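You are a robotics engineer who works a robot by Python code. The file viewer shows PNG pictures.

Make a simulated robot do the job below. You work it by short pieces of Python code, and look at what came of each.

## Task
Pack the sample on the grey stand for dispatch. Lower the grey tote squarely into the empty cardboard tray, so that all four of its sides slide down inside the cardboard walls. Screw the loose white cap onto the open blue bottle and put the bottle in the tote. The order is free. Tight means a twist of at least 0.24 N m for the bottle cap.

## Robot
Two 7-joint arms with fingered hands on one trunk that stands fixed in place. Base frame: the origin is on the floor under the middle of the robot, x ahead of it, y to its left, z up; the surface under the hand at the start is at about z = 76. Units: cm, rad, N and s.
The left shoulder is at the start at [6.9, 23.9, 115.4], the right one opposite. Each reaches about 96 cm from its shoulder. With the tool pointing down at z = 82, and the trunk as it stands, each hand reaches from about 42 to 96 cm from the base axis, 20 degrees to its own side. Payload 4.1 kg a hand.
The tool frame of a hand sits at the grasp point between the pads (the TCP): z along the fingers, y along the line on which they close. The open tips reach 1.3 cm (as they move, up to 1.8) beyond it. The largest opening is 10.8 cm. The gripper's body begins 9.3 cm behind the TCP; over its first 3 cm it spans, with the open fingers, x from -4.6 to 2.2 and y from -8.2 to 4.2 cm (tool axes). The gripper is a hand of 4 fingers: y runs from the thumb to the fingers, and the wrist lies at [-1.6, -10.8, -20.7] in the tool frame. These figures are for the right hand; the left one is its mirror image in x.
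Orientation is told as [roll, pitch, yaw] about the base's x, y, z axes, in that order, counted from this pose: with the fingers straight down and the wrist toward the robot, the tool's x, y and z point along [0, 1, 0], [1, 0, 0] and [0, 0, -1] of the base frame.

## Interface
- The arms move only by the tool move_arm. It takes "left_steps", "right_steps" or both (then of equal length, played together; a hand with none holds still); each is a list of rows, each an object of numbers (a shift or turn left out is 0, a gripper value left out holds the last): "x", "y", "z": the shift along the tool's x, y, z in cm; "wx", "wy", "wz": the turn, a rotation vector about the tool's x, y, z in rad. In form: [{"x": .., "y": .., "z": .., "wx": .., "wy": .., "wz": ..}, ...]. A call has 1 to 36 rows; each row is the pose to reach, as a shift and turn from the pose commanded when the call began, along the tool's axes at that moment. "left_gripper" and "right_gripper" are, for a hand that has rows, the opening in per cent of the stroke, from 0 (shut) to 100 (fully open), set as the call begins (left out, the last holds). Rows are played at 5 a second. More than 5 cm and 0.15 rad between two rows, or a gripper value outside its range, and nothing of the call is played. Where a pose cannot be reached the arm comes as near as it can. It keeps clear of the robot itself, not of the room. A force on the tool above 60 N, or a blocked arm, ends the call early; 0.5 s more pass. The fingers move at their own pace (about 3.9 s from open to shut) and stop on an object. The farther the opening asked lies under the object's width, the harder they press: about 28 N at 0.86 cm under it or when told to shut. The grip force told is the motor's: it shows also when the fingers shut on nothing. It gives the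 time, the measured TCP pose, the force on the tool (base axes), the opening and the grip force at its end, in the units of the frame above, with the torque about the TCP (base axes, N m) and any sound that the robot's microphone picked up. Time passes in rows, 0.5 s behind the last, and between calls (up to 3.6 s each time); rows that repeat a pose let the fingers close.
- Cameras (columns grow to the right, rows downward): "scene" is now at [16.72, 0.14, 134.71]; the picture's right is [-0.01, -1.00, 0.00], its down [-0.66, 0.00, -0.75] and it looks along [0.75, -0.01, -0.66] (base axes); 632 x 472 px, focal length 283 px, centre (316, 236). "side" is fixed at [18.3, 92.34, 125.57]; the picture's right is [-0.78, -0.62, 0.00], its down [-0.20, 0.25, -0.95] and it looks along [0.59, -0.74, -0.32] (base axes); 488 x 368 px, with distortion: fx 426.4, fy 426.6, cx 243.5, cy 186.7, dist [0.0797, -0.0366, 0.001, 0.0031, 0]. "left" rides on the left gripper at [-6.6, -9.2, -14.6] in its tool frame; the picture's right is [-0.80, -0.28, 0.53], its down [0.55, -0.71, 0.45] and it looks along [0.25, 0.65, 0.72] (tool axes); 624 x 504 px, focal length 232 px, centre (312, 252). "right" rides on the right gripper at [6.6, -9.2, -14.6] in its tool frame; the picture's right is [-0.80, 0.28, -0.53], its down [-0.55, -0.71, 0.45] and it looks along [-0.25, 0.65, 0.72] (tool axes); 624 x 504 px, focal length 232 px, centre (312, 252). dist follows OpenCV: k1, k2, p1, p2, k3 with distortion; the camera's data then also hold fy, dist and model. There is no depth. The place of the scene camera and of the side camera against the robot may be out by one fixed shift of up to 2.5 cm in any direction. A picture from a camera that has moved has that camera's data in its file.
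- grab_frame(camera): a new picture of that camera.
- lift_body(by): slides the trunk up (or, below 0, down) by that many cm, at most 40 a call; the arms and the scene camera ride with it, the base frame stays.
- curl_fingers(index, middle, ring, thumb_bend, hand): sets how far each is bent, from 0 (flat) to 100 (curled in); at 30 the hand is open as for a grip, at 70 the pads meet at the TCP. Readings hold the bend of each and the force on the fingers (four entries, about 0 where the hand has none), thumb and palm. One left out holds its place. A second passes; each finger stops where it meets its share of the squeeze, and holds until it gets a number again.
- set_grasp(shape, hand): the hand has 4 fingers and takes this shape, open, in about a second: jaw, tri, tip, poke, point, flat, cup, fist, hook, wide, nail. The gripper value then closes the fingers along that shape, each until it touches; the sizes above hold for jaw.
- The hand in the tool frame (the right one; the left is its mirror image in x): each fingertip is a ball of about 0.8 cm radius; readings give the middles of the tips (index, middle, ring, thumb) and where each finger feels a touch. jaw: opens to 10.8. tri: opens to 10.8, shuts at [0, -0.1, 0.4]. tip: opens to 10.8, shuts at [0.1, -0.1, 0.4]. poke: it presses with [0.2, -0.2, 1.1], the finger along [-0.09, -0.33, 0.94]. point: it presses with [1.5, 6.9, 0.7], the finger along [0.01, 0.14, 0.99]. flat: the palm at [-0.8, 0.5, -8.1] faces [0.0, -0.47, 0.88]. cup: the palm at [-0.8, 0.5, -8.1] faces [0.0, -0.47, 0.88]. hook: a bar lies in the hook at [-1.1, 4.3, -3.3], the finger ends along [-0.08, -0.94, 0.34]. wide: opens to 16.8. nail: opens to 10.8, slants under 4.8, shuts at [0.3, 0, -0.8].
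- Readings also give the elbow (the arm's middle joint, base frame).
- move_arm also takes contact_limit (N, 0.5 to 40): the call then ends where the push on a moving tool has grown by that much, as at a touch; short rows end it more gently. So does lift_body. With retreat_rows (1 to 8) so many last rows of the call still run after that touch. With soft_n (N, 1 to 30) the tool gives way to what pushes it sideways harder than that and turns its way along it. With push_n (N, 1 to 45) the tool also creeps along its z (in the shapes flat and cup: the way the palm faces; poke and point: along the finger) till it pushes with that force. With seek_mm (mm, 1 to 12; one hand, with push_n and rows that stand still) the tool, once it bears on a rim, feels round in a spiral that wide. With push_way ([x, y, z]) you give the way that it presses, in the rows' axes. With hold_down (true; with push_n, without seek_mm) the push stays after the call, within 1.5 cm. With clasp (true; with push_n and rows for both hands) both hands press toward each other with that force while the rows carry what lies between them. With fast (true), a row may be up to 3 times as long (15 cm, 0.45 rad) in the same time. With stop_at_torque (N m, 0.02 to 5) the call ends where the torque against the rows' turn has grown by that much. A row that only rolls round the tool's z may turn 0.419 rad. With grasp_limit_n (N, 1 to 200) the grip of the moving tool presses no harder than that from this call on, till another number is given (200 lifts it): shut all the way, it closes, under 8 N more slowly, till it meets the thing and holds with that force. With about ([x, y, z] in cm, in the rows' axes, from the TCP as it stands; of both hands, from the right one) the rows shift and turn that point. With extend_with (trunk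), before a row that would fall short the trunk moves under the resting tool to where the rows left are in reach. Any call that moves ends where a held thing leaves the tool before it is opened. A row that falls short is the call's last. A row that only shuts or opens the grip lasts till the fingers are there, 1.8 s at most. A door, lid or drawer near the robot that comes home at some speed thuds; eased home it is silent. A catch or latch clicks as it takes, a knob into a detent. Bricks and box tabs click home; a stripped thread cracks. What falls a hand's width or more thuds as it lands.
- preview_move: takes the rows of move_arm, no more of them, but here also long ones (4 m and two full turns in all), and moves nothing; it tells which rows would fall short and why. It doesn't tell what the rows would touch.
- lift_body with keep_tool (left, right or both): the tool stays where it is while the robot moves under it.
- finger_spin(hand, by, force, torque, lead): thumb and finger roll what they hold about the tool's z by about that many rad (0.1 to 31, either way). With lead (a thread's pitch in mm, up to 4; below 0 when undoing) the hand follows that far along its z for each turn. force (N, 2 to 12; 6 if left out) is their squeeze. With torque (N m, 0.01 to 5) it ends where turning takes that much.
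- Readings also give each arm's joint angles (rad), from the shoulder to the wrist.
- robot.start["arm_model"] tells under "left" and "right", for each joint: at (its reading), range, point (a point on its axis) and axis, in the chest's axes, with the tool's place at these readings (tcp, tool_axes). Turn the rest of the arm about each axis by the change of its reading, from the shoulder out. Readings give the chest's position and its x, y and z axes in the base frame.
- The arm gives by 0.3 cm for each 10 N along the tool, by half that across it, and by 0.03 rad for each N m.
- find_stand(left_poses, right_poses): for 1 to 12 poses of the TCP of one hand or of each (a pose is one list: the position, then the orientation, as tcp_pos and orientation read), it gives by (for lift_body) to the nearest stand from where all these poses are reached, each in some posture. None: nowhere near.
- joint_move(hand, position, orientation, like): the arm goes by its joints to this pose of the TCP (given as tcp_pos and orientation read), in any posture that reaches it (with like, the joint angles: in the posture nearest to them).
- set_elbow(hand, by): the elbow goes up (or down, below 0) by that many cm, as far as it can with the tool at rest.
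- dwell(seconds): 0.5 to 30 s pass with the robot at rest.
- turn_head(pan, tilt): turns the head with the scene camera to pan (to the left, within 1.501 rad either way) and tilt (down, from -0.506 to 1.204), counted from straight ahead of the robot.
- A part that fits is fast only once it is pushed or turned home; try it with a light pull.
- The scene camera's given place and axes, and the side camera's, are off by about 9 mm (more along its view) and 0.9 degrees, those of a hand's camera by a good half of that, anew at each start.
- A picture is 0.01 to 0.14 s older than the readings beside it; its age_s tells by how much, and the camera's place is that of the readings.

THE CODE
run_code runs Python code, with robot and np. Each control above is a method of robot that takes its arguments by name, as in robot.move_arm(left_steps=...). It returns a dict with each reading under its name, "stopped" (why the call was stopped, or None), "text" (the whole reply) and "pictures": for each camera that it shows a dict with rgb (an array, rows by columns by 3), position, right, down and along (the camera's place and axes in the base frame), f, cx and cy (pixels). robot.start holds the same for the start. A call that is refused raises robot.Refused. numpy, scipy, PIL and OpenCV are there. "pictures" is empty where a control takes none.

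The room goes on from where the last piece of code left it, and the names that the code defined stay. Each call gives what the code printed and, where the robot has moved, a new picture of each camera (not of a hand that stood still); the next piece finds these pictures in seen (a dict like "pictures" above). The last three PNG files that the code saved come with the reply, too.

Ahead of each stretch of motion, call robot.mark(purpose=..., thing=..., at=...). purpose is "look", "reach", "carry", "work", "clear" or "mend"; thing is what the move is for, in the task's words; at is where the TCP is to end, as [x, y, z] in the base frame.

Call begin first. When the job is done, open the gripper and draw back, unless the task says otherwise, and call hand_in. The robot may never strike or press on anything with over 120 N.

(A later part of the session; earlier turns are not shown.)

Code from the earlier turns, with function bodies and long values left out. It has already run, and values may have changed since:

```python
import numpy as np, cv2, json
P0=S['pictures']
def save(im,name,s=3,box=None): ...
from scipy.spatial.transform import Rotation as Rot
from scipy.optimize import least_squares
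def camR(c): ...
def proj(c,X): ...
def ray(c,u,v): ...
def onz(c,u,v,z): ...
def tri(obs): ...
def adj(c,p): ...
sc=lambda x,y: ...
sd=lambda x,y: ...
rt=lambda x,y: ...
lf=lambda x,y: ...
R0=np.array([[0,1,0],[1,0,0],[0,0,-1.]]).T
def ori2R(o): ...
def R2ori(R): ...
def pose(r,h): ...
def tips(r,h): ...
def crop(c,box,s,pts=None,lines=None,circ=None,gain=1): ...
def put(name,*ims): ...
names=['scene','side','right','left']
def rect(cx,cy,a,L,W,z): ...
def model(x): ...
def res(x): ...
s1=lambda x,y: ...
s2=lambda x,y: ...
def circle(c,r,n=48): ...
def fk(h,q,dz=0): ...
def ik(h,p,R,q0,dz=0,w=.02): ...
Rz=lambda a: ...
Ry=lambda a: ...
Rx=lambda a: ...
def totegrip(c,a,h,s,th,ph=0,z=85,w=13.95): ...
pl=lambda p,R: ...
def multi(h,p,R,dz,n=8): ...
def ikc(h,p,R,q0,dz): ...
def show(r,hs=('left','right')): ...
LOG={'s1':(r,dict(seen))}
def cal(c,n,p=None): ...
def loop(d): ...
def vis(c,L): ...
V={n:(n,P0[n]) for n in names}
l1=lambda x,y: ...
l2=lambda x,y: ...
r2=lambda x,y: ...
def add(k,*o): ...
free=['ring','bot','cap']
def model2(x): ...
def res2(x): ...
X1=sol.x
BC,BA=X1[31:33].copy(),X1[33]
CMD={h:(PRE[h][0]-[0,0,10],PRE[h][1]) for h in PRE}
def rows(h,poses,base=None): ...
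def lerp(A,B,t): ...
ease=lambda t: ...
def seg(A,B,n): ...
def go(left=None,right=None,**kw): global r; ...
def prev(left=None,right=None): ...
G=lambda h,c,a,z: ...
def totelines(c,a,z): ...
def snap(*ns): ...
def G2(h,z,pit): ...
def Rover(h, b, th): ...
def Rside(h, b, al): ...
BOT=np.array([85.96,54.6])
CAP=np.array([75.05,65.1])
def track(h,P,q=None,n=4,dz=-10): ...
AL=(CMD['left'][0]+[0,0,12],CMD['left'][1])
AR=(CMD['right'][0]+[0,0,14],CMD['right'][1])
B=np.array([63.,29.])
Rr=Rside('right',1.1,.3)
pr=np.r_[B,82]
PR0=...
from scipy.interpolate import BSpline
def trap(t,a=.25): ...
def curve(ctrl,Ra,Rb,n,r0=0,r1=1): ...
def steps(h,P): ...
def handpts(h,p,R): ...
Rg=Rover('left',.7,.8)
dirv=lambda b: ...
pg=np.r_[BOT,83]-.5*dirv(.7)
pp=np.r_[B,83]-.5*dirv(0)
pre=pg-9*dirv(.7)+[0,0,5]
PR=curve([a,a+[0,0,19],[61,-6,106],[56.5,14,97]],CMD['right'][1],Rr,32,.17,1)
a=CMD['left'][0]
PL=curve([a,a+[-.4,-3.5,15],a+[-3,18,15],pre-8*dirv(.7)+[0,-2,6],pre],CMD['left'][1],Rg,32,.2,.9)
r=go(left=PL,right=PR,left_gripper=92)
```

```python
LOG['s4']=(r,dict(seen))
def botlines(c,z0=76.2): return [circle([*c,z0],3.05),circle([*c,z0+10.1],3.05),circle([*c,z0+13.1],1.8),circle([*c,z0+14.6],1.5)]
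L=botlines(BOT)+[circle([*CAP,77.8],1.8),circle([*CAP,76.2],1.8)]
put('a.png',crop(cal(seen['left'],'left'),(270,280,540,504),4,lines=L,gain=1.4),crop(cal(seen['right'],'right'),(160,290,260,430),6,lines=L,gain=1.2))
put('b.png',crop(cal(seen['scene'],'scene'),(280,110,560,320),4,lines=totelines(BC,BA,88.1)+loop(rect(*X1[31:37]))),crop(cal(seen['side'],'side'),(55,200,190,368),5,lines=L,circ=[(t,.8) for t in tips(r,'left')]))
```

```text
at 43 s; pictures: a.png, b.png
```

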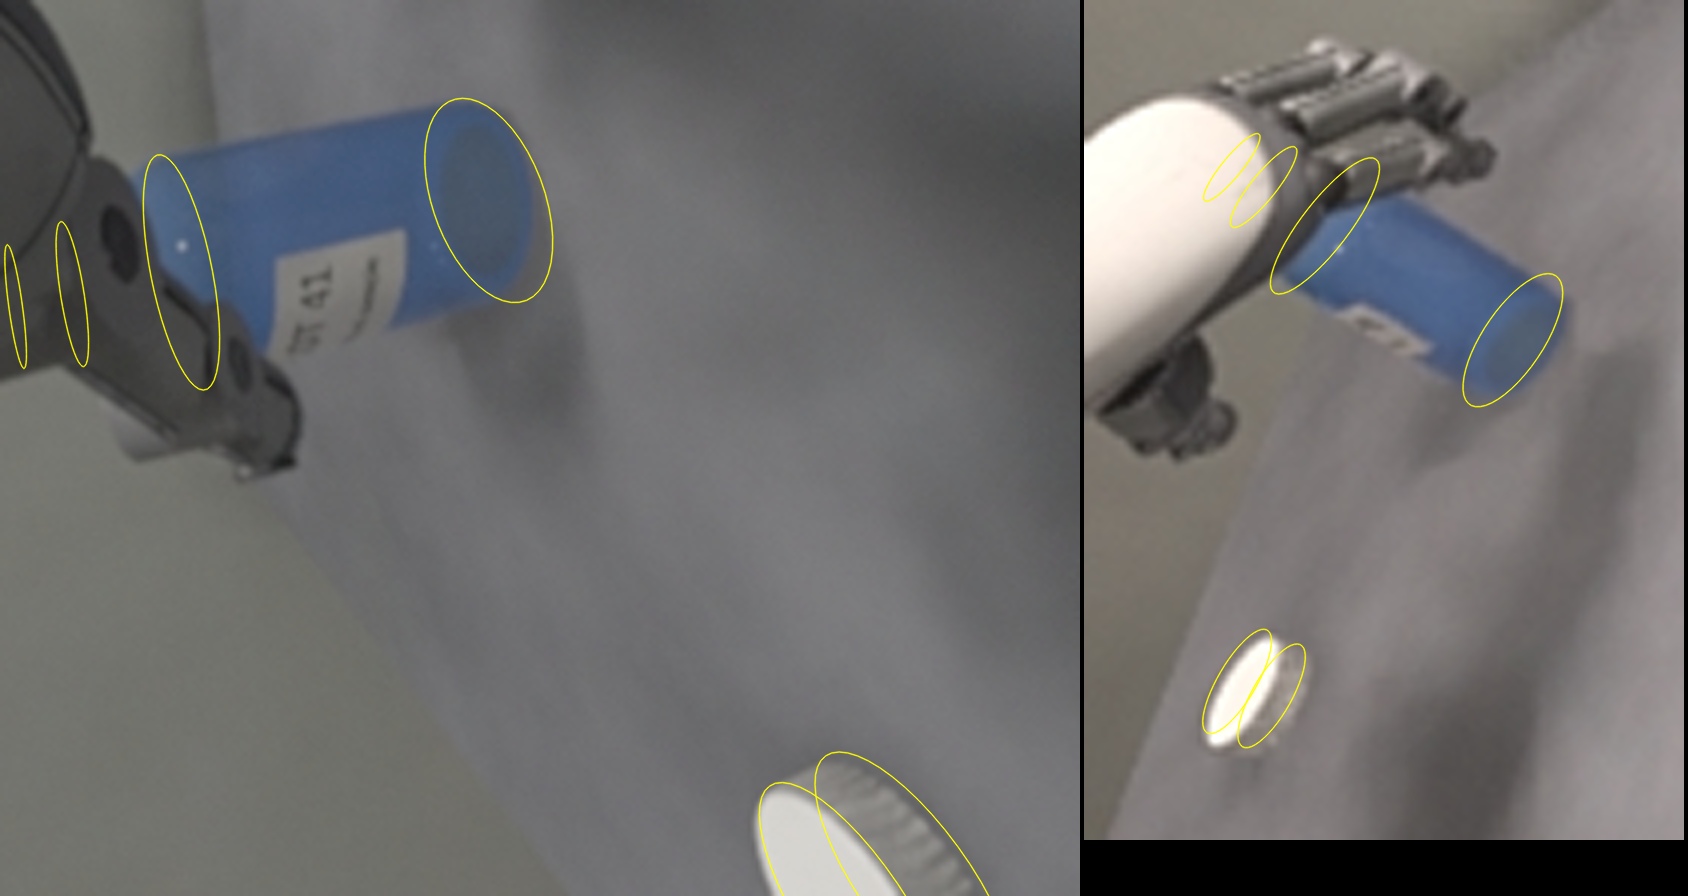

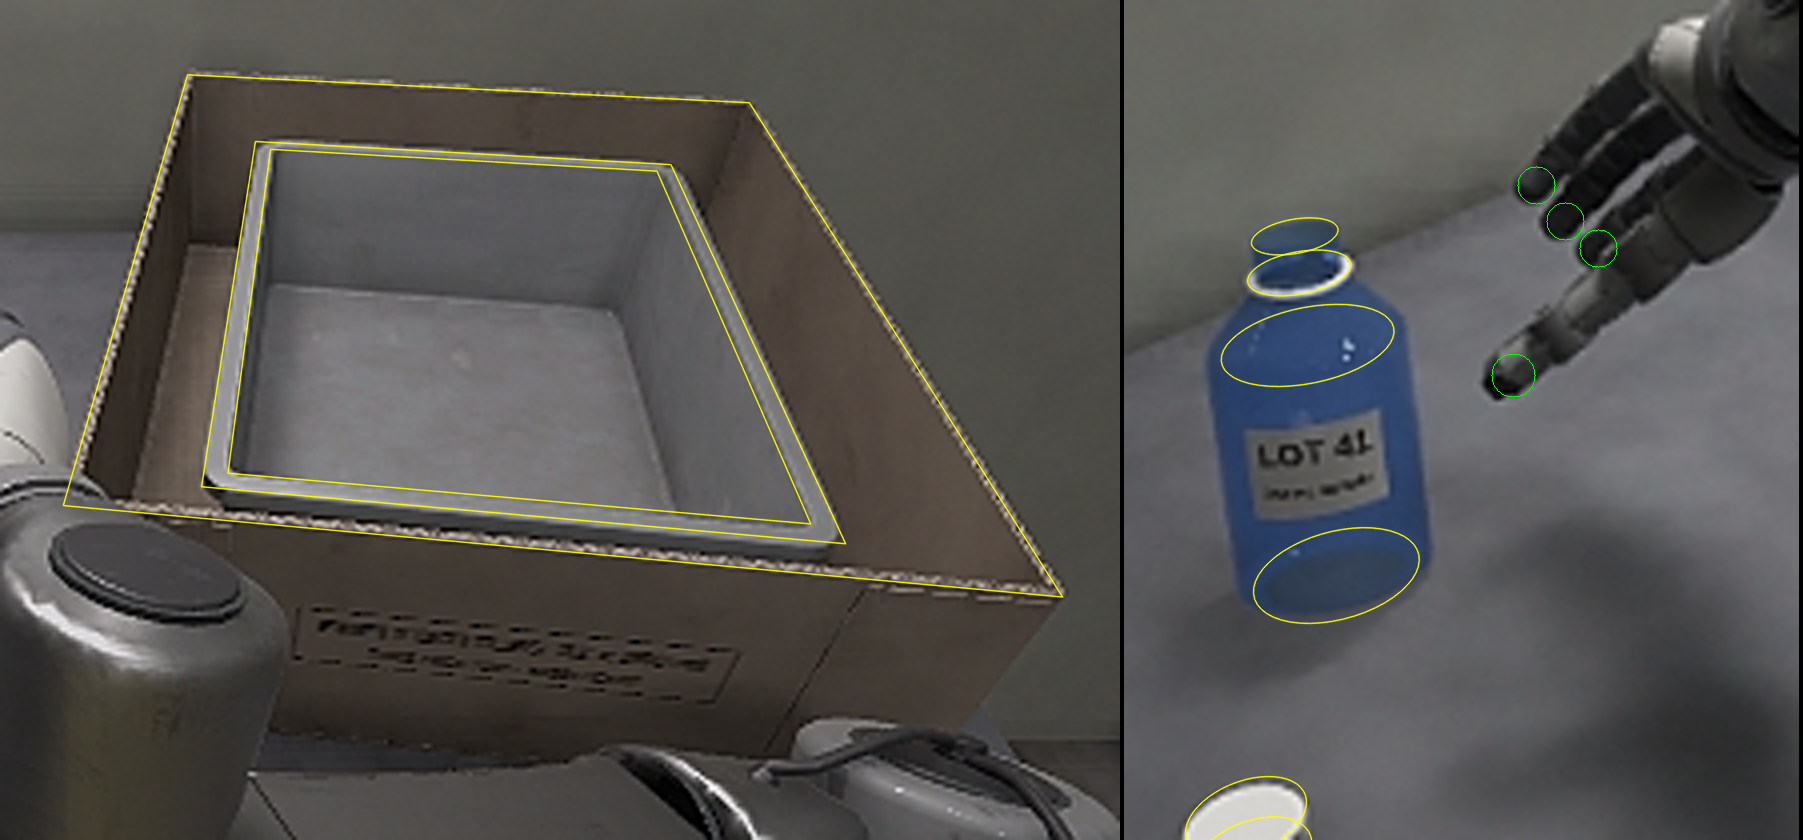

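```python
from scipy.ndimage import map_coordinates
def blue(c):
    a=c['rgb'].astype(float);return (a[...,2]-a[...,0])/(a.sum(2)+30)
def silh(c,ctr,z,span=4.6):
    d=np.r_[ctr-c['position'][:2],0];d/=np.linalg.norm(d);n=np.array([-d[1],d[0],0]);s=np.linspace(-span,span,369)
    q=proj(c,np.r_[ctr,z]+s[:,None]*n)-.5;v=map_coordinates(blue(c),[q[:,1],q[:,0]],order=1)
    m=np.where(v>.5*(np.percentile(v,85)+np.percentile(v,5)))[0];return np.arctan2(d[1],d[0]),s[m[0]],s[m[-1]]
W=[]
for n,c in(('side',P0['side']),('scene',P0['scene']),('scene',LOG['s2'][1]['scene']),('left',LOG['s1'][1]['left']),('left',LOG['s2'][1]['left']),('left',LOG['s4'][1]['left']),('right',LOG['s4'][1]['right'])):
    o=silh(cal(c,n),BOT,78.2);W.append(o);print(n,np.round(o,2),round(o[2]-o[1],2),np.round(silh(cal(c,n),BOT,84.8),2))
W=np.array(W)
for e in(2,1.6):
    f=lambda x:2*(abs(x[0]*np.sin(W[:,0]-x[2]))**e+abs(x[1]*np.cos(W[:,0]-x[2]))**e)**(1/e)-(W[:,2]-W[:,1])
    s=least_squares(f,[3.5,2.5,1.]);print(e,s.x,s.fun)
def top(c,ctr,z,R=6,n=480):
    g=np.linspace(R,-R,n);Xg,Yg=np.meshgrid(g,g,indexing='ij');q=proj(c,np.c_[Xg.ravel()+ctr[0],Yg.ravel()+ctr[1],np.full(n*n,z)])-.5
    a=cv2.remap(np.ascontiguousarray(c['rgb']),q[:,0].reshape(n,n).astype('f'),q[:,1].reshape(n,n).astype('f'),cv2.INTER_CUBIC);a=(255*(a/255.)**.7).astype(np.uint8)
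    for k in range(-int(R),int(R)+1):
        for j in range(-int(R),int(R)+1): cv2.circle(a,(int(round((n-1)/2*(1+k/R))),int(round((n-1)/2*(1+j/R)))),3 if k==j==0 else 1,(255,0,0),-1)
    return a
put('a.png',top(cal(LOG['s1'][1]['left'],'left'),BOT,76.3),top(cal(P0['side'],'side'),BOT,76.3),top(cal(P0['scene'],'scene'),BOT,76.3))
```

```text
side [-0.53 -3.45  3.5 ] 6.95 [-0.53 -3.3   3.55]
scene [ 0.68 -2.7   2.3 ] 5.0 [ 0.68 -2.75  2.35]
scene [ 0.68 -2.72  2.3 ] 5.02 [ 0.68 -2.75  2.38]
left [ 0.55 -2.85  2.58] 5.42 [ 0.55 -2.85  2.52]
left [ 0.55 -2.7   2.58] 5.28 [ 0.55 -2.77  2.62]
left [ 0.35 -2.92  2.7 ] 5.62 [ 0.35 -2.92  1.7 ]
right [ 0.84 -2.4   2.45] 4.85 [ 0.84 -2.28  2.52]
2 [3.472 2.387 1.012] [-0.007  0.046  0.019 -0.144  0.011  0.071  0.005]
1.6 [3.437 2.429 0.807] [-0.025  0.008 -0.02  -0.14   0.017  0.135  0.023]
at 43 s; pictures: a.png
```

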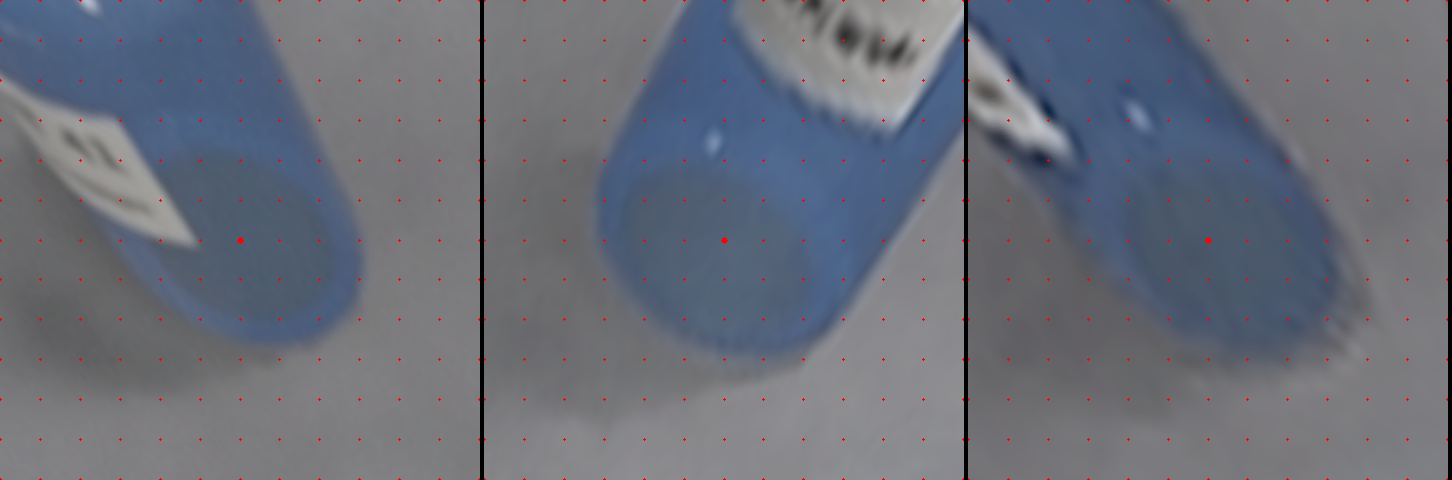

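```python
BOT=np.array([86.0,54.48]);B=np.array([64.5,30.5]);bb=.95
Rg=Rover('left',bb,.8);Rp=Rover('left',1.0,.8);Rr=Rside('right',1.02,.3)
pg=np.r_[BOT,83]-.6*dirv(bb);pp=np.r_[B,83]-.6*dirv(1.0);pr=np.r_[B,82.3]
PL=[(pg,Rg),(pg+[0,0,4],Rg),(pp,Rp),(pp+[-2,0,13],Rp),(np.r_[CAP,85],Rz(.55)@R0),(np.r_[CAP,77.6],Rz(.55)@R0),(np.r_[CAP-[4,8],95],Rz(.9)@R0)]+[(np.r_[B,91],Rz(a)@R0) for a in(1.2,.7,0,-.7,-1.5,-2.0,-2.6,-3.2)]
PR=[CMD['right']]*4+[(pr-7*Rr[:,2],Rr),(pr,Rr)];PR+=[PR[-1]]*(len(PL)-len(PR))
prev(left=PL,right=PR);track('left',PL[:8]);track('right',PR[4:6]);
```

```text
every row is in reach
left fingertips at the last pose, as now bent (base frame): [[58.9, 31.6, 90.4], [58.7, 29.8, 90.4], [58.5, 28.0, 90.8], [70.1, 29.5, 90.5]]
right fingertips at the last pose, as now bent (base frame): [[67.4, 29.6, 83.0], [67.0, 29.0, 81.2], [66.6, 28.2, 79.7], [62.1, 32.3, 82.0]]
   0.0 [ 1.04  1.08 -1.14  1.19  0.78 -0.57 -0.15] tcp [86. 54. 83.] elb [ 35.  51. 101.] wr [69. 49. 99.]
   0.0 [ 1.1   1.12 -1.14  1.22  0.85 -0.62 -0.19] tcp [86. 54. 87.] elb [ 35.  52. 103.] wr [ 69.  49. 103.]
   0.0 [ 0.78  1.08 -1.01  2.21  0.23 -1.44  0.46] tcp [64. 30. 83.] elb [30. 53. 95.] wr [48. 24. 99.]
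   0.0 [ 1.03  1.22 -0.93  2.36  0.57 -1.57  0.45] tcp [62. 30. 96.] elb [ 32.  54. 104.] wr [ 46.  24. 112.]
   0.0 [ 0.9   1.11 -0.6   1.08  0.89 -1.18  0.65] tcp [75. 65. 85.] elb [ 32.  53. 100.] wr [ 65.  61. 106.]
   0.0 [ 0.82  1.05 -0.62  1.03  0.85 -1.06  0.67] tcp [75. 65. 78.] elb [32. 53. 96.] wr [65. 61. 98.]
   0.0 [ 1.06  1.27 -0.8   1.49  0.91 -1.57  1.27] tcp [71. 57. 95.] elb [ 31.  55. 106.] wr [ 63.  50. 116.]
   0.0 [ 1.91  1.09 -1.95  1.99  1.4  -1.55  2.41] tcp [64. 30. 91.] elb [ 37.  44. 124.] wr [ 59.  21. 112.]
   0.0 [ 0.73 -0.02 -1.12  1.59 -0.53 -1.19  2.58] tcp [61. 25. 84.] elb [ 33. -17.  77.] wr [41. 13. 89.]
   0.0 [ 0.79 -0.17 -1.08  1.27 -0.59 -1.04  2.66] tcp [64. 30. 82.] elb [ 33. -12.  79.] wr [45. 19. 87.]
at 43 s; pictures: scene, side
```

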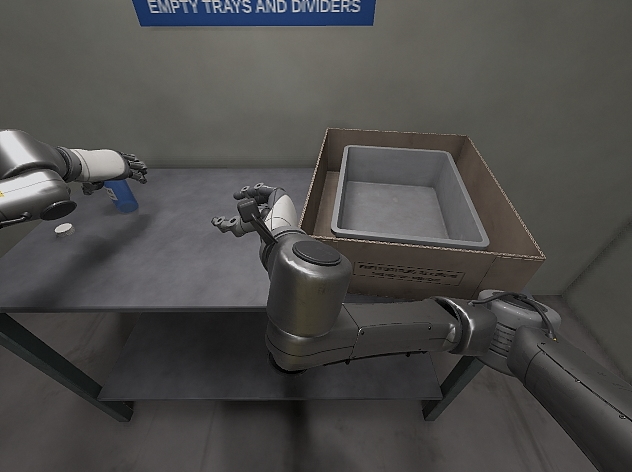

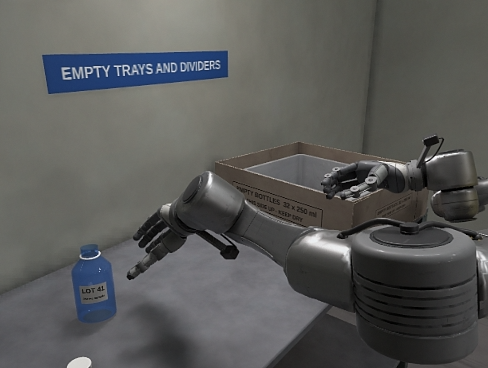

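```python
robot.mark(purpose='reach',thing='blue bottle',at=[float(v) for v in pg])
PL=curve([CMD['left'][0],pg-4*dirv(bb)+[0,0,1.5],pg],CMD['left'][1],Rg,10,0,.7)
r=go(left=PL,left_gripper=72)
if r['stopped'] is None:
    r=go(left=[CMD['left']]*2,left_gripper=0,grasp_limit_n=12)
```

```text
t 45.5 stopped: None chest z 105.46
left [85.8, 53.96, 83.02] [0.803, 0.002, -0.622] F [-1.0, -0.8, -0.1] T [0.03, 0.0, 0.03] w 7.84 g 0.1 ff [0.0, 0.0, 0.0, 0.0, 0.0, 0.1] 
   q [1.028, 1.093, -1.117, 1.222, 0.75, -0.583, -0.127] tips [[-0.78, 4.67, 0.46], [1.03, 4.66, 0.4], [2.76, 4.74, -0.04], [0.48, -4.68, 0.32]]
  * left joints allow a turn about the tool's z of [0.873, -2.269]
t 48.0 stopped: None chest z 105.46
left [85.82, 53.95, 83.06] [0.803, 0.002, -0.622] F [0.2, 0.0, 1.4] T [-0.01, 0.03, 0.03] w 4.49 g 12.3 ff [5.3, 4.2, 1.9, 0.1, 11.3, 0.0] 
   q [1.03, 1.091, -1.117, 1.22, 0.752, -0.585, -0.129] tips [[-0.84, 2.82, 0.41], [1.04, 2.9, 0.46], [2.74, 2.81, -0.05], [0.3, -3.32, 0.22]]
  * left_mean force [-0.1, -0.12, 0.2]
  * left_touch [[-0.82, 2.28, 0.47], [0.91, 2.36, 0.45], [2.71, 2.27, -0.02], [0.3, -2.7, 0.43]]
  * right_mean force [-0.02, 0.1, -0.06]
  * left joints allow a turn about the tool's z of [0.873, -2.269]
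at 48 s; pictures: scene, left, side
```

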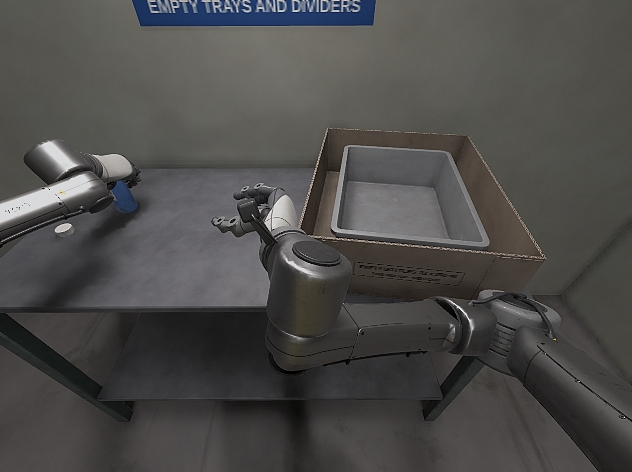

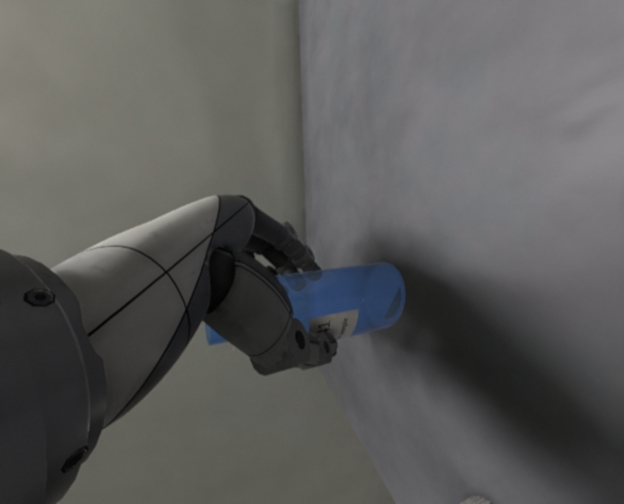

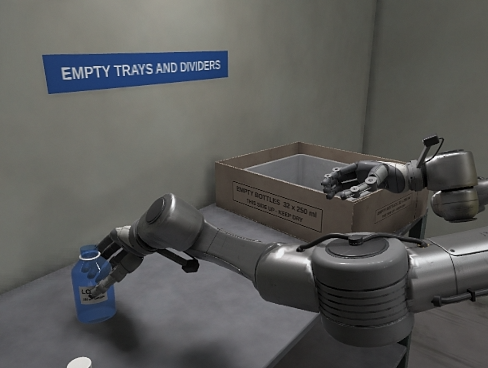

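```python
LOG['s5']=(r,dict(seen))
robot.mark(purpose='carry',thing='blue bottle',at=[float(v) for v in pp])
PL=curve([pg,pg+[0,0,5],pp+[0,0,5],pp+[0,0,.9]],Rg,Rp,18,.1,.9)
r=go(left=PL)
c=snap('left')['left']
put('a.png',crop(LOG['s5'][1]['left'],(190,210,430,390),3,gain=1.4),crop(c,(190,210,430,390),3,gain=1.4))
```

```text
t 52.1 stopped: None chest z 105.28
left [64.14, 29.97, 83.65] [0.797, 0.003, -0.573] F [-0.5, -1.3, -0.3] T [-0.02, -0.02, 0.0] w 4.4 g 12.2 ff [4.8, 4.8, 1.8, 0.0, 11.5, 0.0] 
   q [0.881, 1.136, -1.119, 2.239, 0.267, -1.422, 0.538] tips [[-0.95, 2.81, 0.43], [1.04, 2.9, 0.46], [2.7, 2.81, -0.03], [0.3, -3.32, 0.22]]
  * left_touch [[-0.85, 2.26, 0.46], [0.84, 2.31, 0.29], [2.72, 2.19, -0.11], [0.39, -2.67, 0.43]]
  * left joints allow a turn about the tool's z of [2.269, -1.92]
at 52 s; pictures: scene, left, side, a.png
```

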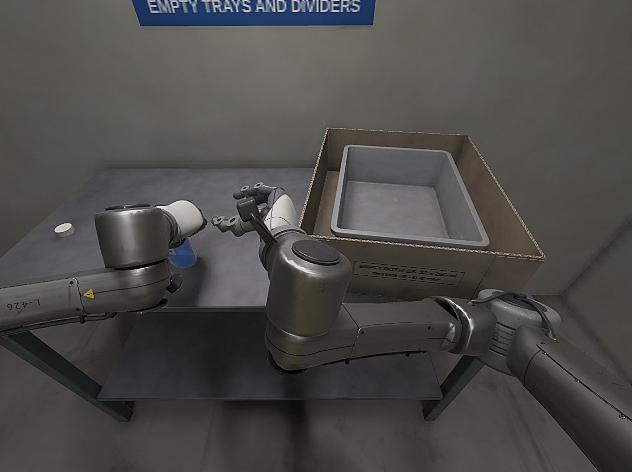

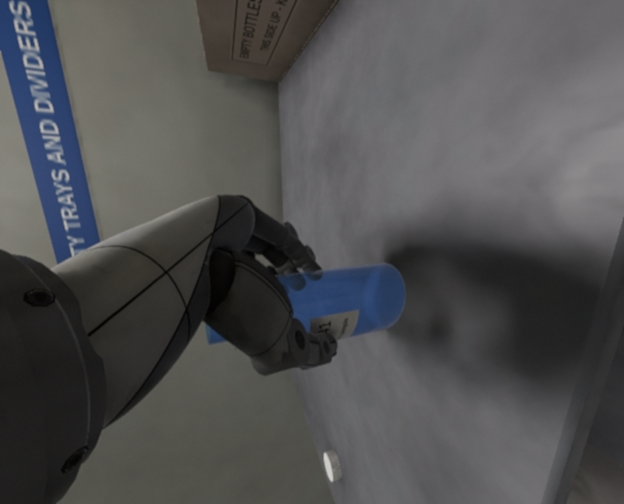

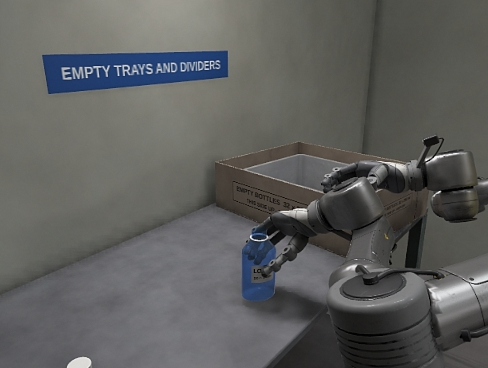

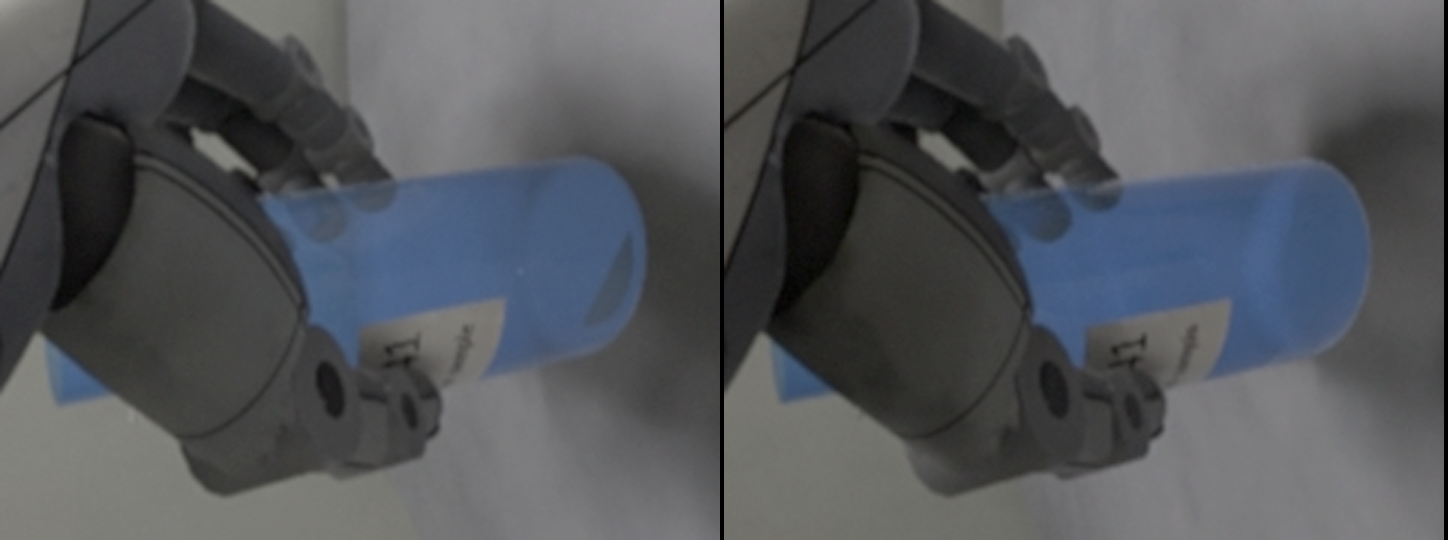

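```python
LOG['s6']=(r,dict(seen))
r=go(left=[(pp+[0,0,z],Rp) for z in(.65,.45,.3,.15,0,-.12)],contact_limit=2.5)
robot.mark(purpose='clear',thing='blue bottle',at=[float(v) for v in CMD['left'][0]])
r=go(left=[CMD['left']],left_gripper=85)
```

```text
t 53.9 stopped: stopped in row 6 (left hand): the force on the tool changed by as much as was asked; the commanded pose now lies on the row's line, as far along as the tool got chest z 105.28
left [64.04, 29.91, 83.09] [0.797, 0.003, -0.573] F [-1.0, 0.0, 1.4] T [-0.01, -0.03, -0.03] w 4.38 g 11.2 ff [4.8, 5.3, 1.4, 0.1, 11.3, 0.0] 
   q [0.867, 1.129, -1.126, 2.234, 0.248, -1.417, 0.541] tips [[-0.95, 2.81, 0.43], [1.04, 2.9, 0.46], [2.69, 2.8, 0.12], [0.3, -3.32, 0.22]]
  * left_touch [[-0.84, 2.33, 0.5], [0.91, 2.41, 0.29], [2.72, 2.18, 0.01], [0.39, -2.69, 0.36]]
  * left joints allow a turn about the tool's z of [2.269, -1.92]
  * stopped in row 6 (left hand) the force on the tool changed by as much as was asked; the commanded pose now lies on the row's line, as far along as the tool got
t 55.5 stopped: None chest z 105.28
left [64.05, 29.92, 83.06] [0.797, 0.003, -0.573] F [0.3, 0.2, -0.6] T [-0.03, 0.02, -0.01] w 9.41 g 0.0 ff [0.1, 0.0, 0.0, 0.0, 0.0, 0.1] 
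   q [0.867, 1.129, -1.126, 2.234, 0.248, -1.417, 0.541] tips [[-0.91, 5.42, 0.49], [1.01, 5.35, 0.42], [2.83, 5.43, -0.02], [0.64, -5.41, 0.28]]
  * left_mean force [0.02, 0.03, 0.4]
  * right_mean force [0.05, -0.04, 0.19]
  * left joints allow a turn about the tool's z of [2.269, -1.92]
at 56 s; pictures: scene, left, side
```

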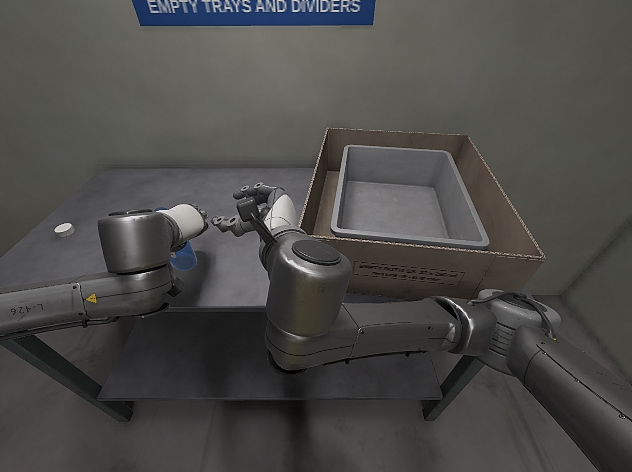

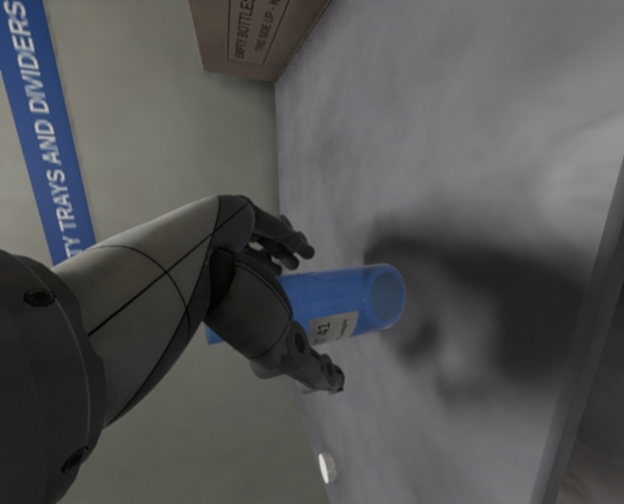

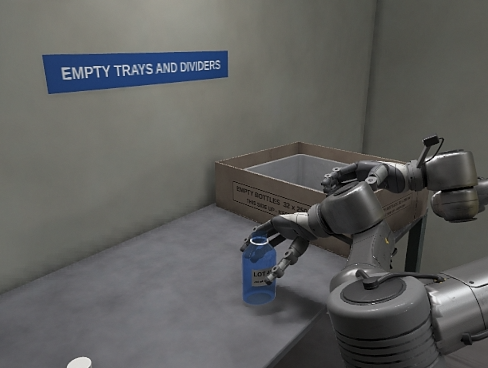

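```python
LOG['s7']=(r,dict(seen))
Rc=Rz(.55)@R0;a=CMD['left'][0]
PL=curve([a,a-4*dirv(1.)+[0,0,17],np.r_[CAP-[4,12],97],np.r_[CAP,84]],CMD['left'][1],Rc,28,.25,.95)
PR=[CMD['right']]*14+curve([CMD['right'][0],[58.5,21.5,96],pr-9*Rr[:,2]],CMD['right'][1],Rr,14)
print(steps('left',PL),[p[0].round(0) for p in PL[:14]])
pv=robot.preview_move(left_steps=rows('left',PL),right_steps=rows('right',PR))['text'];print(pv)
if pv.startswith('every'):
    robot.mark(purpose='reach',thing='white cap',at=[75.05,65.1,77.5])
    r=go(left=PL,right=PR,right_gripper=85)
```

```text
(np.float64(2.5875627670071197), 0.0862774845642155) [array([64., 30., 83.]), array([64., 30., 84.]), array([64., 30., 85.]), array([64., 29., 86.]), array([64., 29., 88.]), array([63., 29., 90.]), array([63., 29., 92.]), array([63., 30., 95.]), array([64., 32., 97.]), array([64., 34., 98.]), array([65., 36., 99.]), array([66., 39., 99.]), array([67., 41., 98.]), array([68., 43., 98.])]
every row is in reach
left fingertips at the last pose, as now bent (base frame): [[80.2, 67.3, 83.5], [79.1, 68.8, 83.6], [78.2, 70.4, 84.0], [70.2, 62.9, 83.6]]
right fingertips at the last pose, as now bent (base frame): [[63.0, 22.1, 85.7], [62.5, 21.6, 83.9], [62.2, 20.8, 82.4], [57.6, 24.8, 84.7]]
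t 61.4 stopped: None chest z 105.32
left [75.18, 65.07, 84.04] [-0.002, -0.002, 0.555] F [0.0, -0.8, 0.0] T [0.0, -0.01, 0.01] w 9.44 g 0.1 ff [0.0, 0.0, 0.0, 0.0, 0.1, 0.1] 
   q [0.925, 1.178, -0.754, 1.138, 0.972, -1.114, 0.735] tips [[-0.91, 5.42, 0.49], [0.97, 5.44, 0.45], [2.83, 5.43, -0.02], [0.64, -5.41, 0.28]]
right [59.93, 23.0, 84.84] [1.275, 0.004, -0.545] F [-0.3, 0.7, 0.8] T [-0.03, 0.03, 0.0] w 9.28 g 0.0 ff [0.1, 0.0, 0.0, 0.0, 0.1, 0.1] 
   q [0.895, 0.134, -1.306, 1.726, -0.415, -1.328, 2.789] tips [[0.88, 5.37, 0.48], [-0.99, 5.31, 0.42], [-2.72, 5.42, 0.01], [-0.64, -5.43, 0.28]]
  * left joints allow a turn about the tool's z of [0.698, -1.047]
  * right joints allow a turn about the tool's z of [1.047, -4.014]
at 61 s; pictures: scene, right, left, side
```

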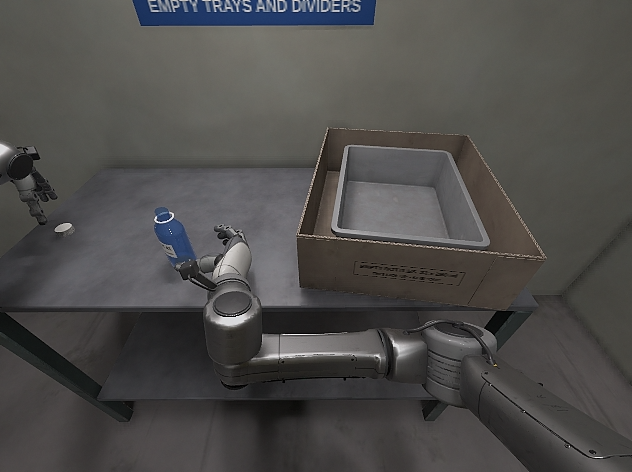

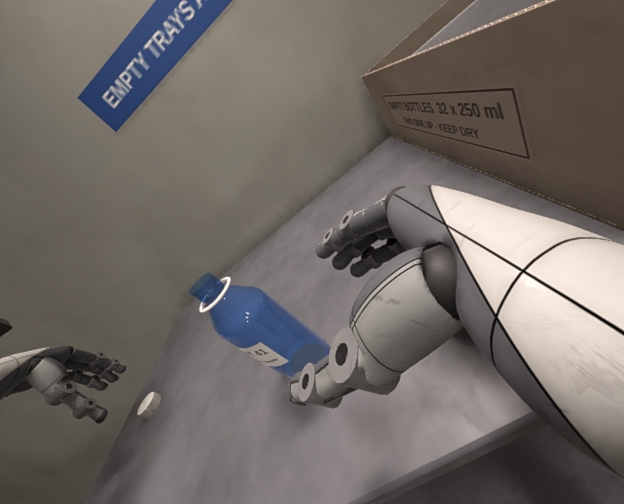

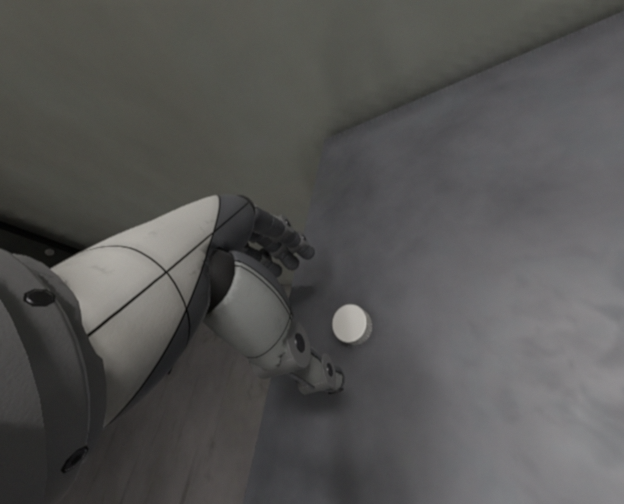

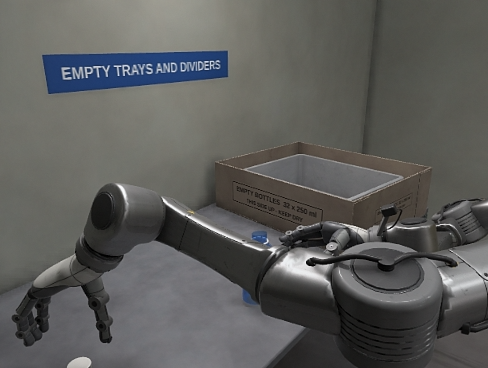

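```python
LOG['s8']=(r,dict(seen))
L=[circle([*CAP,77.8],1.8),circle([*CAP,76.2],1.8)]
def ell(c,a=1.0):
    t=np.linspace(0,2*np.pi,49);return np.array(c)+np.c_[3.47*np.cos(t),2.4*np.sin(t),0*t]@Rz(a).T
def botlines(c,z0=76.2,a=1.): return [ell([*c,z0],a),ell([*c,z0+9.8],a),circle([*c,z0+13.1],1.8),circle([*c,z0+14.6],1.5)]
B1=np.array([64.2,30.6])
put('a.png',crop(cal(seen['left'],'left'),(320,290,390,360),10,lines=L),crop(cal(LOG['s7'][1]['left'],'left'),(305,440,350,500),10,lines=L),crop(cal(seen['right'],'right'),(125,380,175,430),10,lines=L))
put('b.png',crop(cal(seen['right'],'right'),(180,260,340,400),6,lines=botlines(B1)),crop(cal(seen['scene'],'scene'),(145,200,205,280),10,lines=botlines(B1)))
put('c.png',top(cal(seen['left'],'left'),CAP,77.8,3),top(cal(LOG['s7'][1]['left'],'left'),B1,76.3),top(cal(LOG['s7'][1]['side'],'side'),B1,76.3))
```

```text
at 61 s; pictures: a.png, b.png, c.png
```

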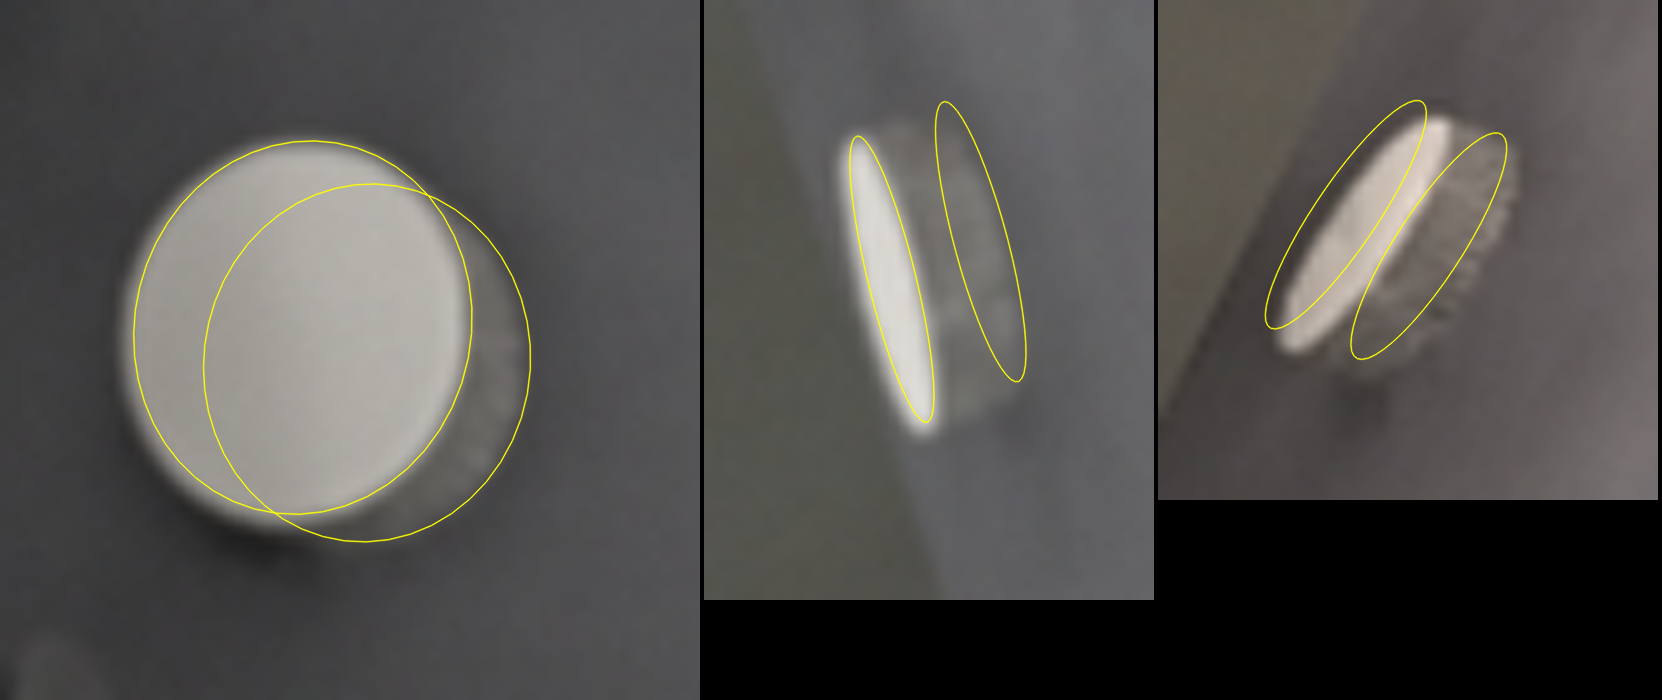

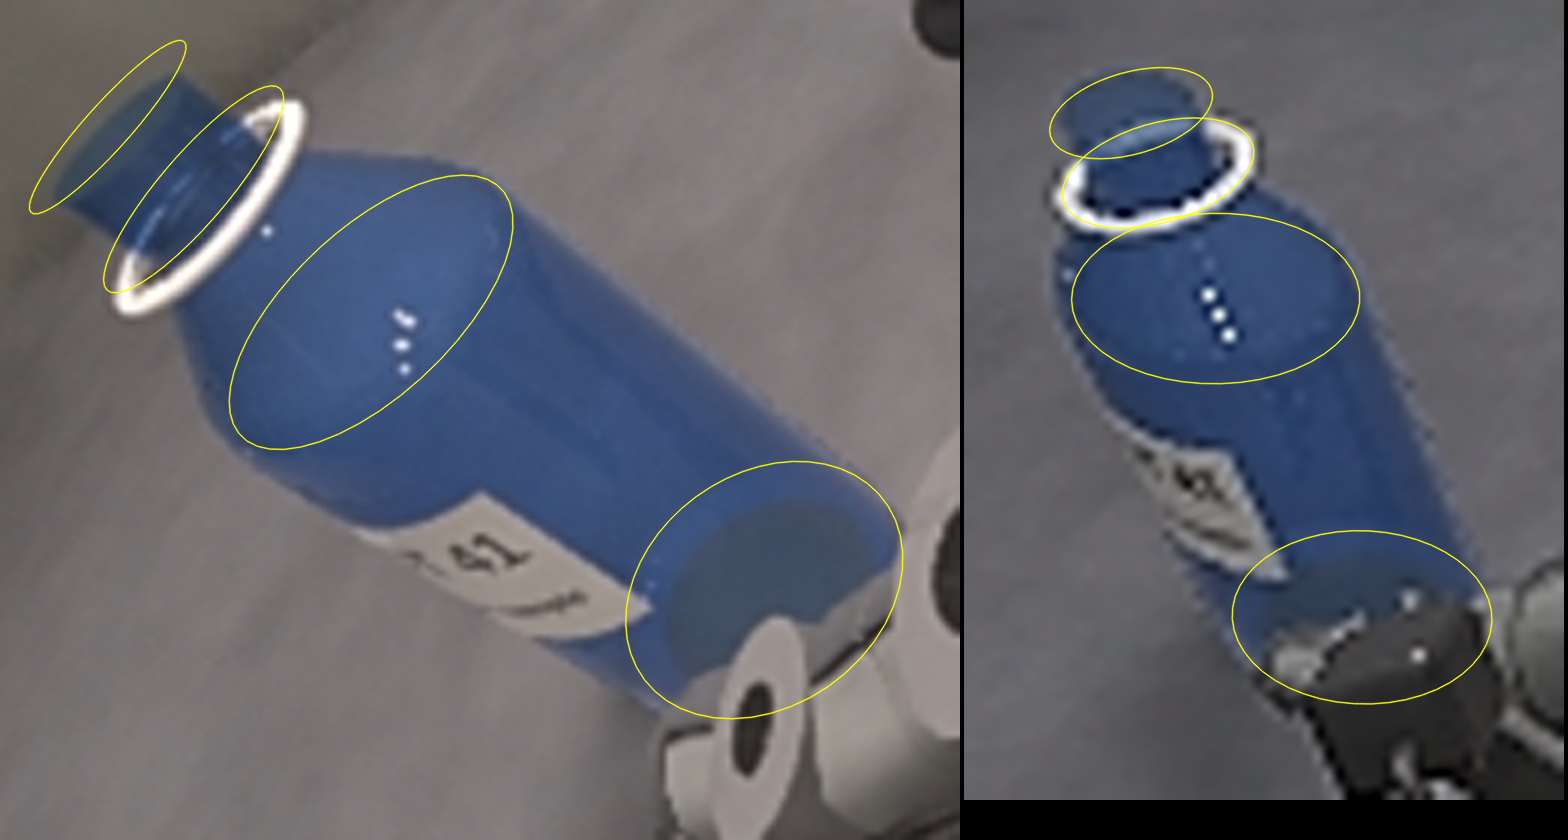

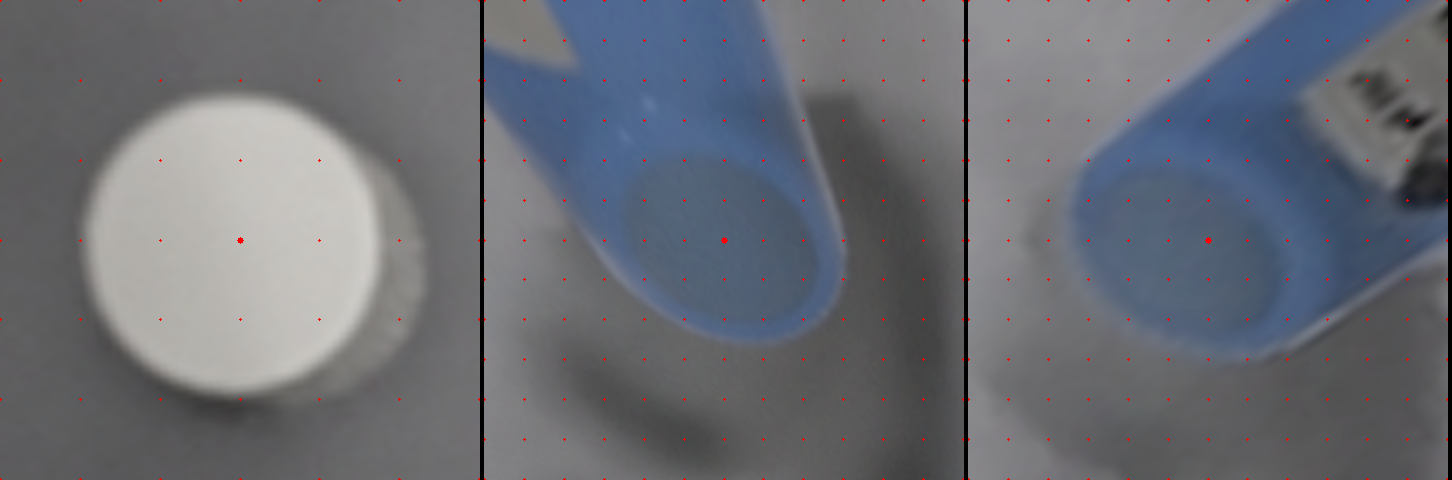

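```python
V.update(l8=('left',LOG['s8'][1]['left']),l7=('left',LOG['s7'][1]['left']),r8=('right',LOG['s8'][1]['right']),r4=('right',LOG['s4'][1]['right']),c8=('scene',LOG['s8'][1]['scene']))
add('cap',('l8',349.4,323.5),('l7',323.5,468.6),('r8',145.6,403.4),('r4',160+159/6,290+692/6))
add('bot',('r4',160+436/6,290+345/6))
add('ring2',('r8',180+209/6,260+207/6),('c8',164.1,217.6))
add('bot2',('r8',180+770/6,260+595/6),('l7',*proj(cal(V['l7'][1],'left'),[64.2,30.65,76.3])[0]),('side',*proj(cal(P0['side'],'side'),[63.95,31.17,76.3])[0]))
add('signL_t',('r8',79,98),('r4',134,160));add('signL_b',('r8',116,132),('r4',162,184));add('TFL',('r8',362,76),('r4',367,143))
vn=list(V);nv=len(vn)
def model2(x):
    _,pts=model(x);t=x[24:31]
    for k,v in rect(*t[:3],t[3]+.35,t[4]+.35,t[5]).items(): pts['j'+k]=v
    for i,k in enumerate(free): pts[k]=x[51+3*i:54+3*i]
    pts['ring2']=np.r_[EX[:2],x[53]];pts['bot2']=np.r_[EX[:2],x[56]]
    C={}
    for i,v in enumerate(vn):
        n,c=V[v];j=names.index(n);C[v]=cal(c,n,x[6*j:6*j+6]+x[60+6*i:66+6*i])
    return C,pts
def res3(x):
    global EX
    EX=x[-2:];return res2(x[:-2])
x0=np.r_[X1,np.zeros(60+6*nv-len(X1)),64.2,30.7]
sol=least_squares(res3,x0,loss='soft_l1',x_scale='jac',max_nfev=25);X2=sol.x
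print(X2[:24].reshape(4,6));print(X2[51:60],X2[-2:],X2[37]);print(np.abs(res3(X2)).max(),np.sqrt(np.mean(res3(X2)**2)))
print(dict(zip(vn,X2[60:-2].reshape(-1,6).round(3).tolist())))
CAL={n:X2[6*i:6*i+6].copy() for i,n in enumerate(names)}
print(onz(cal(V['l8'][1],'left'),349.4,323.5,X2[59]))
```

```text
[[ 0.112 -1.432  1.591 -0.008 -0.006  0.003]
 [-1.5   -1.068 -1.091 -0.004  0.008  0.006]
 [-0.43  -0.294  0.767  0.001 -0.001  0.011]
 [-0.242 -0.318 -0.598  0.002  0.002  0.005]]
[85.988 54.591 89.162 85.97  54.59  76.061 74.954 65.148 77.615] [64.213 30.692] 76.34501039301273
4.65233201060651 0.8182621949987539
{'scene': [-0.009, 0.004, 0.049, -0.001, -0.0, -0.001], 'side': [-0.003, -0.002, -0.002, -0.0, 0.0, 0.0], 'right': [0.093, 0.018, 0.005, -0.002, 0.003, -0.001], 'left': [0.009, 0.038, -0.009, -0.002, 0.0, 0.0], 'l1': [-0.008, -0.001, 0.017, 0.001, -0.0, 0.0], 'l2': [-0.062, -0.07, -0.014, 0.001, -0.001, -0.0], 'r2': [-0.026, 0.026, -0.007, 0.0, -0.001, 0.0], 'c2': [0.005, -0.007, -0.048, 0.0, -0.0, 0.001], 'l8': [-0.01, 0.004, 0.0, -0.0, -0.0, 0.0], 'l7': [0.07, 0.005, -0.005, 0.0, 0.001, -0.0], 'r8': [-0.036, -0.041, 0.002, 0.0, -0.001, 0.001], 'r4': [-0.008, -0.014, 0.011, 0.001, -0.0, 0.0], 'c8': [0.004, 0.001, 0.002, -0.0, 0.0, -0.0]}
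[74.967 65.123 77.615]
at 61 s; pictures: none, as the robot has not moved
```

```python
CAP=np.array([74.97,65.13]);B=np.array([64.2,30.7])
r=robot.set_grasp(shape='tri',hand='left');show(r,['left'])
pc=np.r_[CAP,77.55]-Rc@[.1,.05,0]-[.08,0,0];pr=np.r_[B,82]-.1*dirv(1.02)
PL=seg(CMD['left'],(pc,Rc),12);PR=seg(CMD['right'],(pr,Rr),12)
r=go(left=PL,right=PR,left_gripper=52,right_gripper=68,contact_limit=3)
```

```text
t 62.3 stopped: None chest z 105.32
left [75.18, 65.06, 84.07] [0.0, -0.002, 0.555] F [0.6, -0.2, 0.0] T [0.0, -0.03, 0.02] w 10.43 g 0.0 ff [0.0, 0.0, 0.1, 0.0, 0.0, 0.0] 
   q [0.923, 1.178, -0.754, 1.14, 0.97, -1.114, 0.735] tips [[-0.82, 6.08, 0.42], [1.06, 6.12, 0.4], [2.69, -0.83, -5.34], [0.71, -6.08, 0.19]]
t 66.7 stopped: None chest z 105.46
left [74.96, 65.17, 77.43] [0.0, -0.002, 0.553] F [-0.1, -0.6, -0.6] T [0.0, 0.01, 0.02] w 5.51 g 0.0 ff [0.0, 0.0, 0.1, 0.1, 0.0, 0.0] 
   q [0.845, 1.124, -0.763, 1.096, 0.92, -1.012, 0.759] tips [[-0.93, 3.56, 0.56], [1.0, 3.45, 0.42], [2.71, -0.81, -5.89], [0.37, -3.61, 0.38]]
right [64.23, 30.6, 81.91] [1.277, 0.002, -0.546] F [0.2, -0.1, -0.3] T [0.03, -0.02, 0.0] w 7.3 g 0.0 ff [0.0, 0.0, 0.0, 0.0, 0.0, 0.0] 
   q [1.021, -0.021, -1.37, 1.349, -0.384, -1.18, 2.96] tips [[0.98, 4.51, 0.45], [-1.03, 4.42, 0.37], [-2.71, 4.52, 0.0], [-0.45, -4.39, 0.25]]
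  * left joints allow a turn about the tool's z of [0.698, -1.047]
  * right joints allow a turn about the tool's z of [0.873, -3.491]
at 67 s; pictures: scene, right, left, side
```

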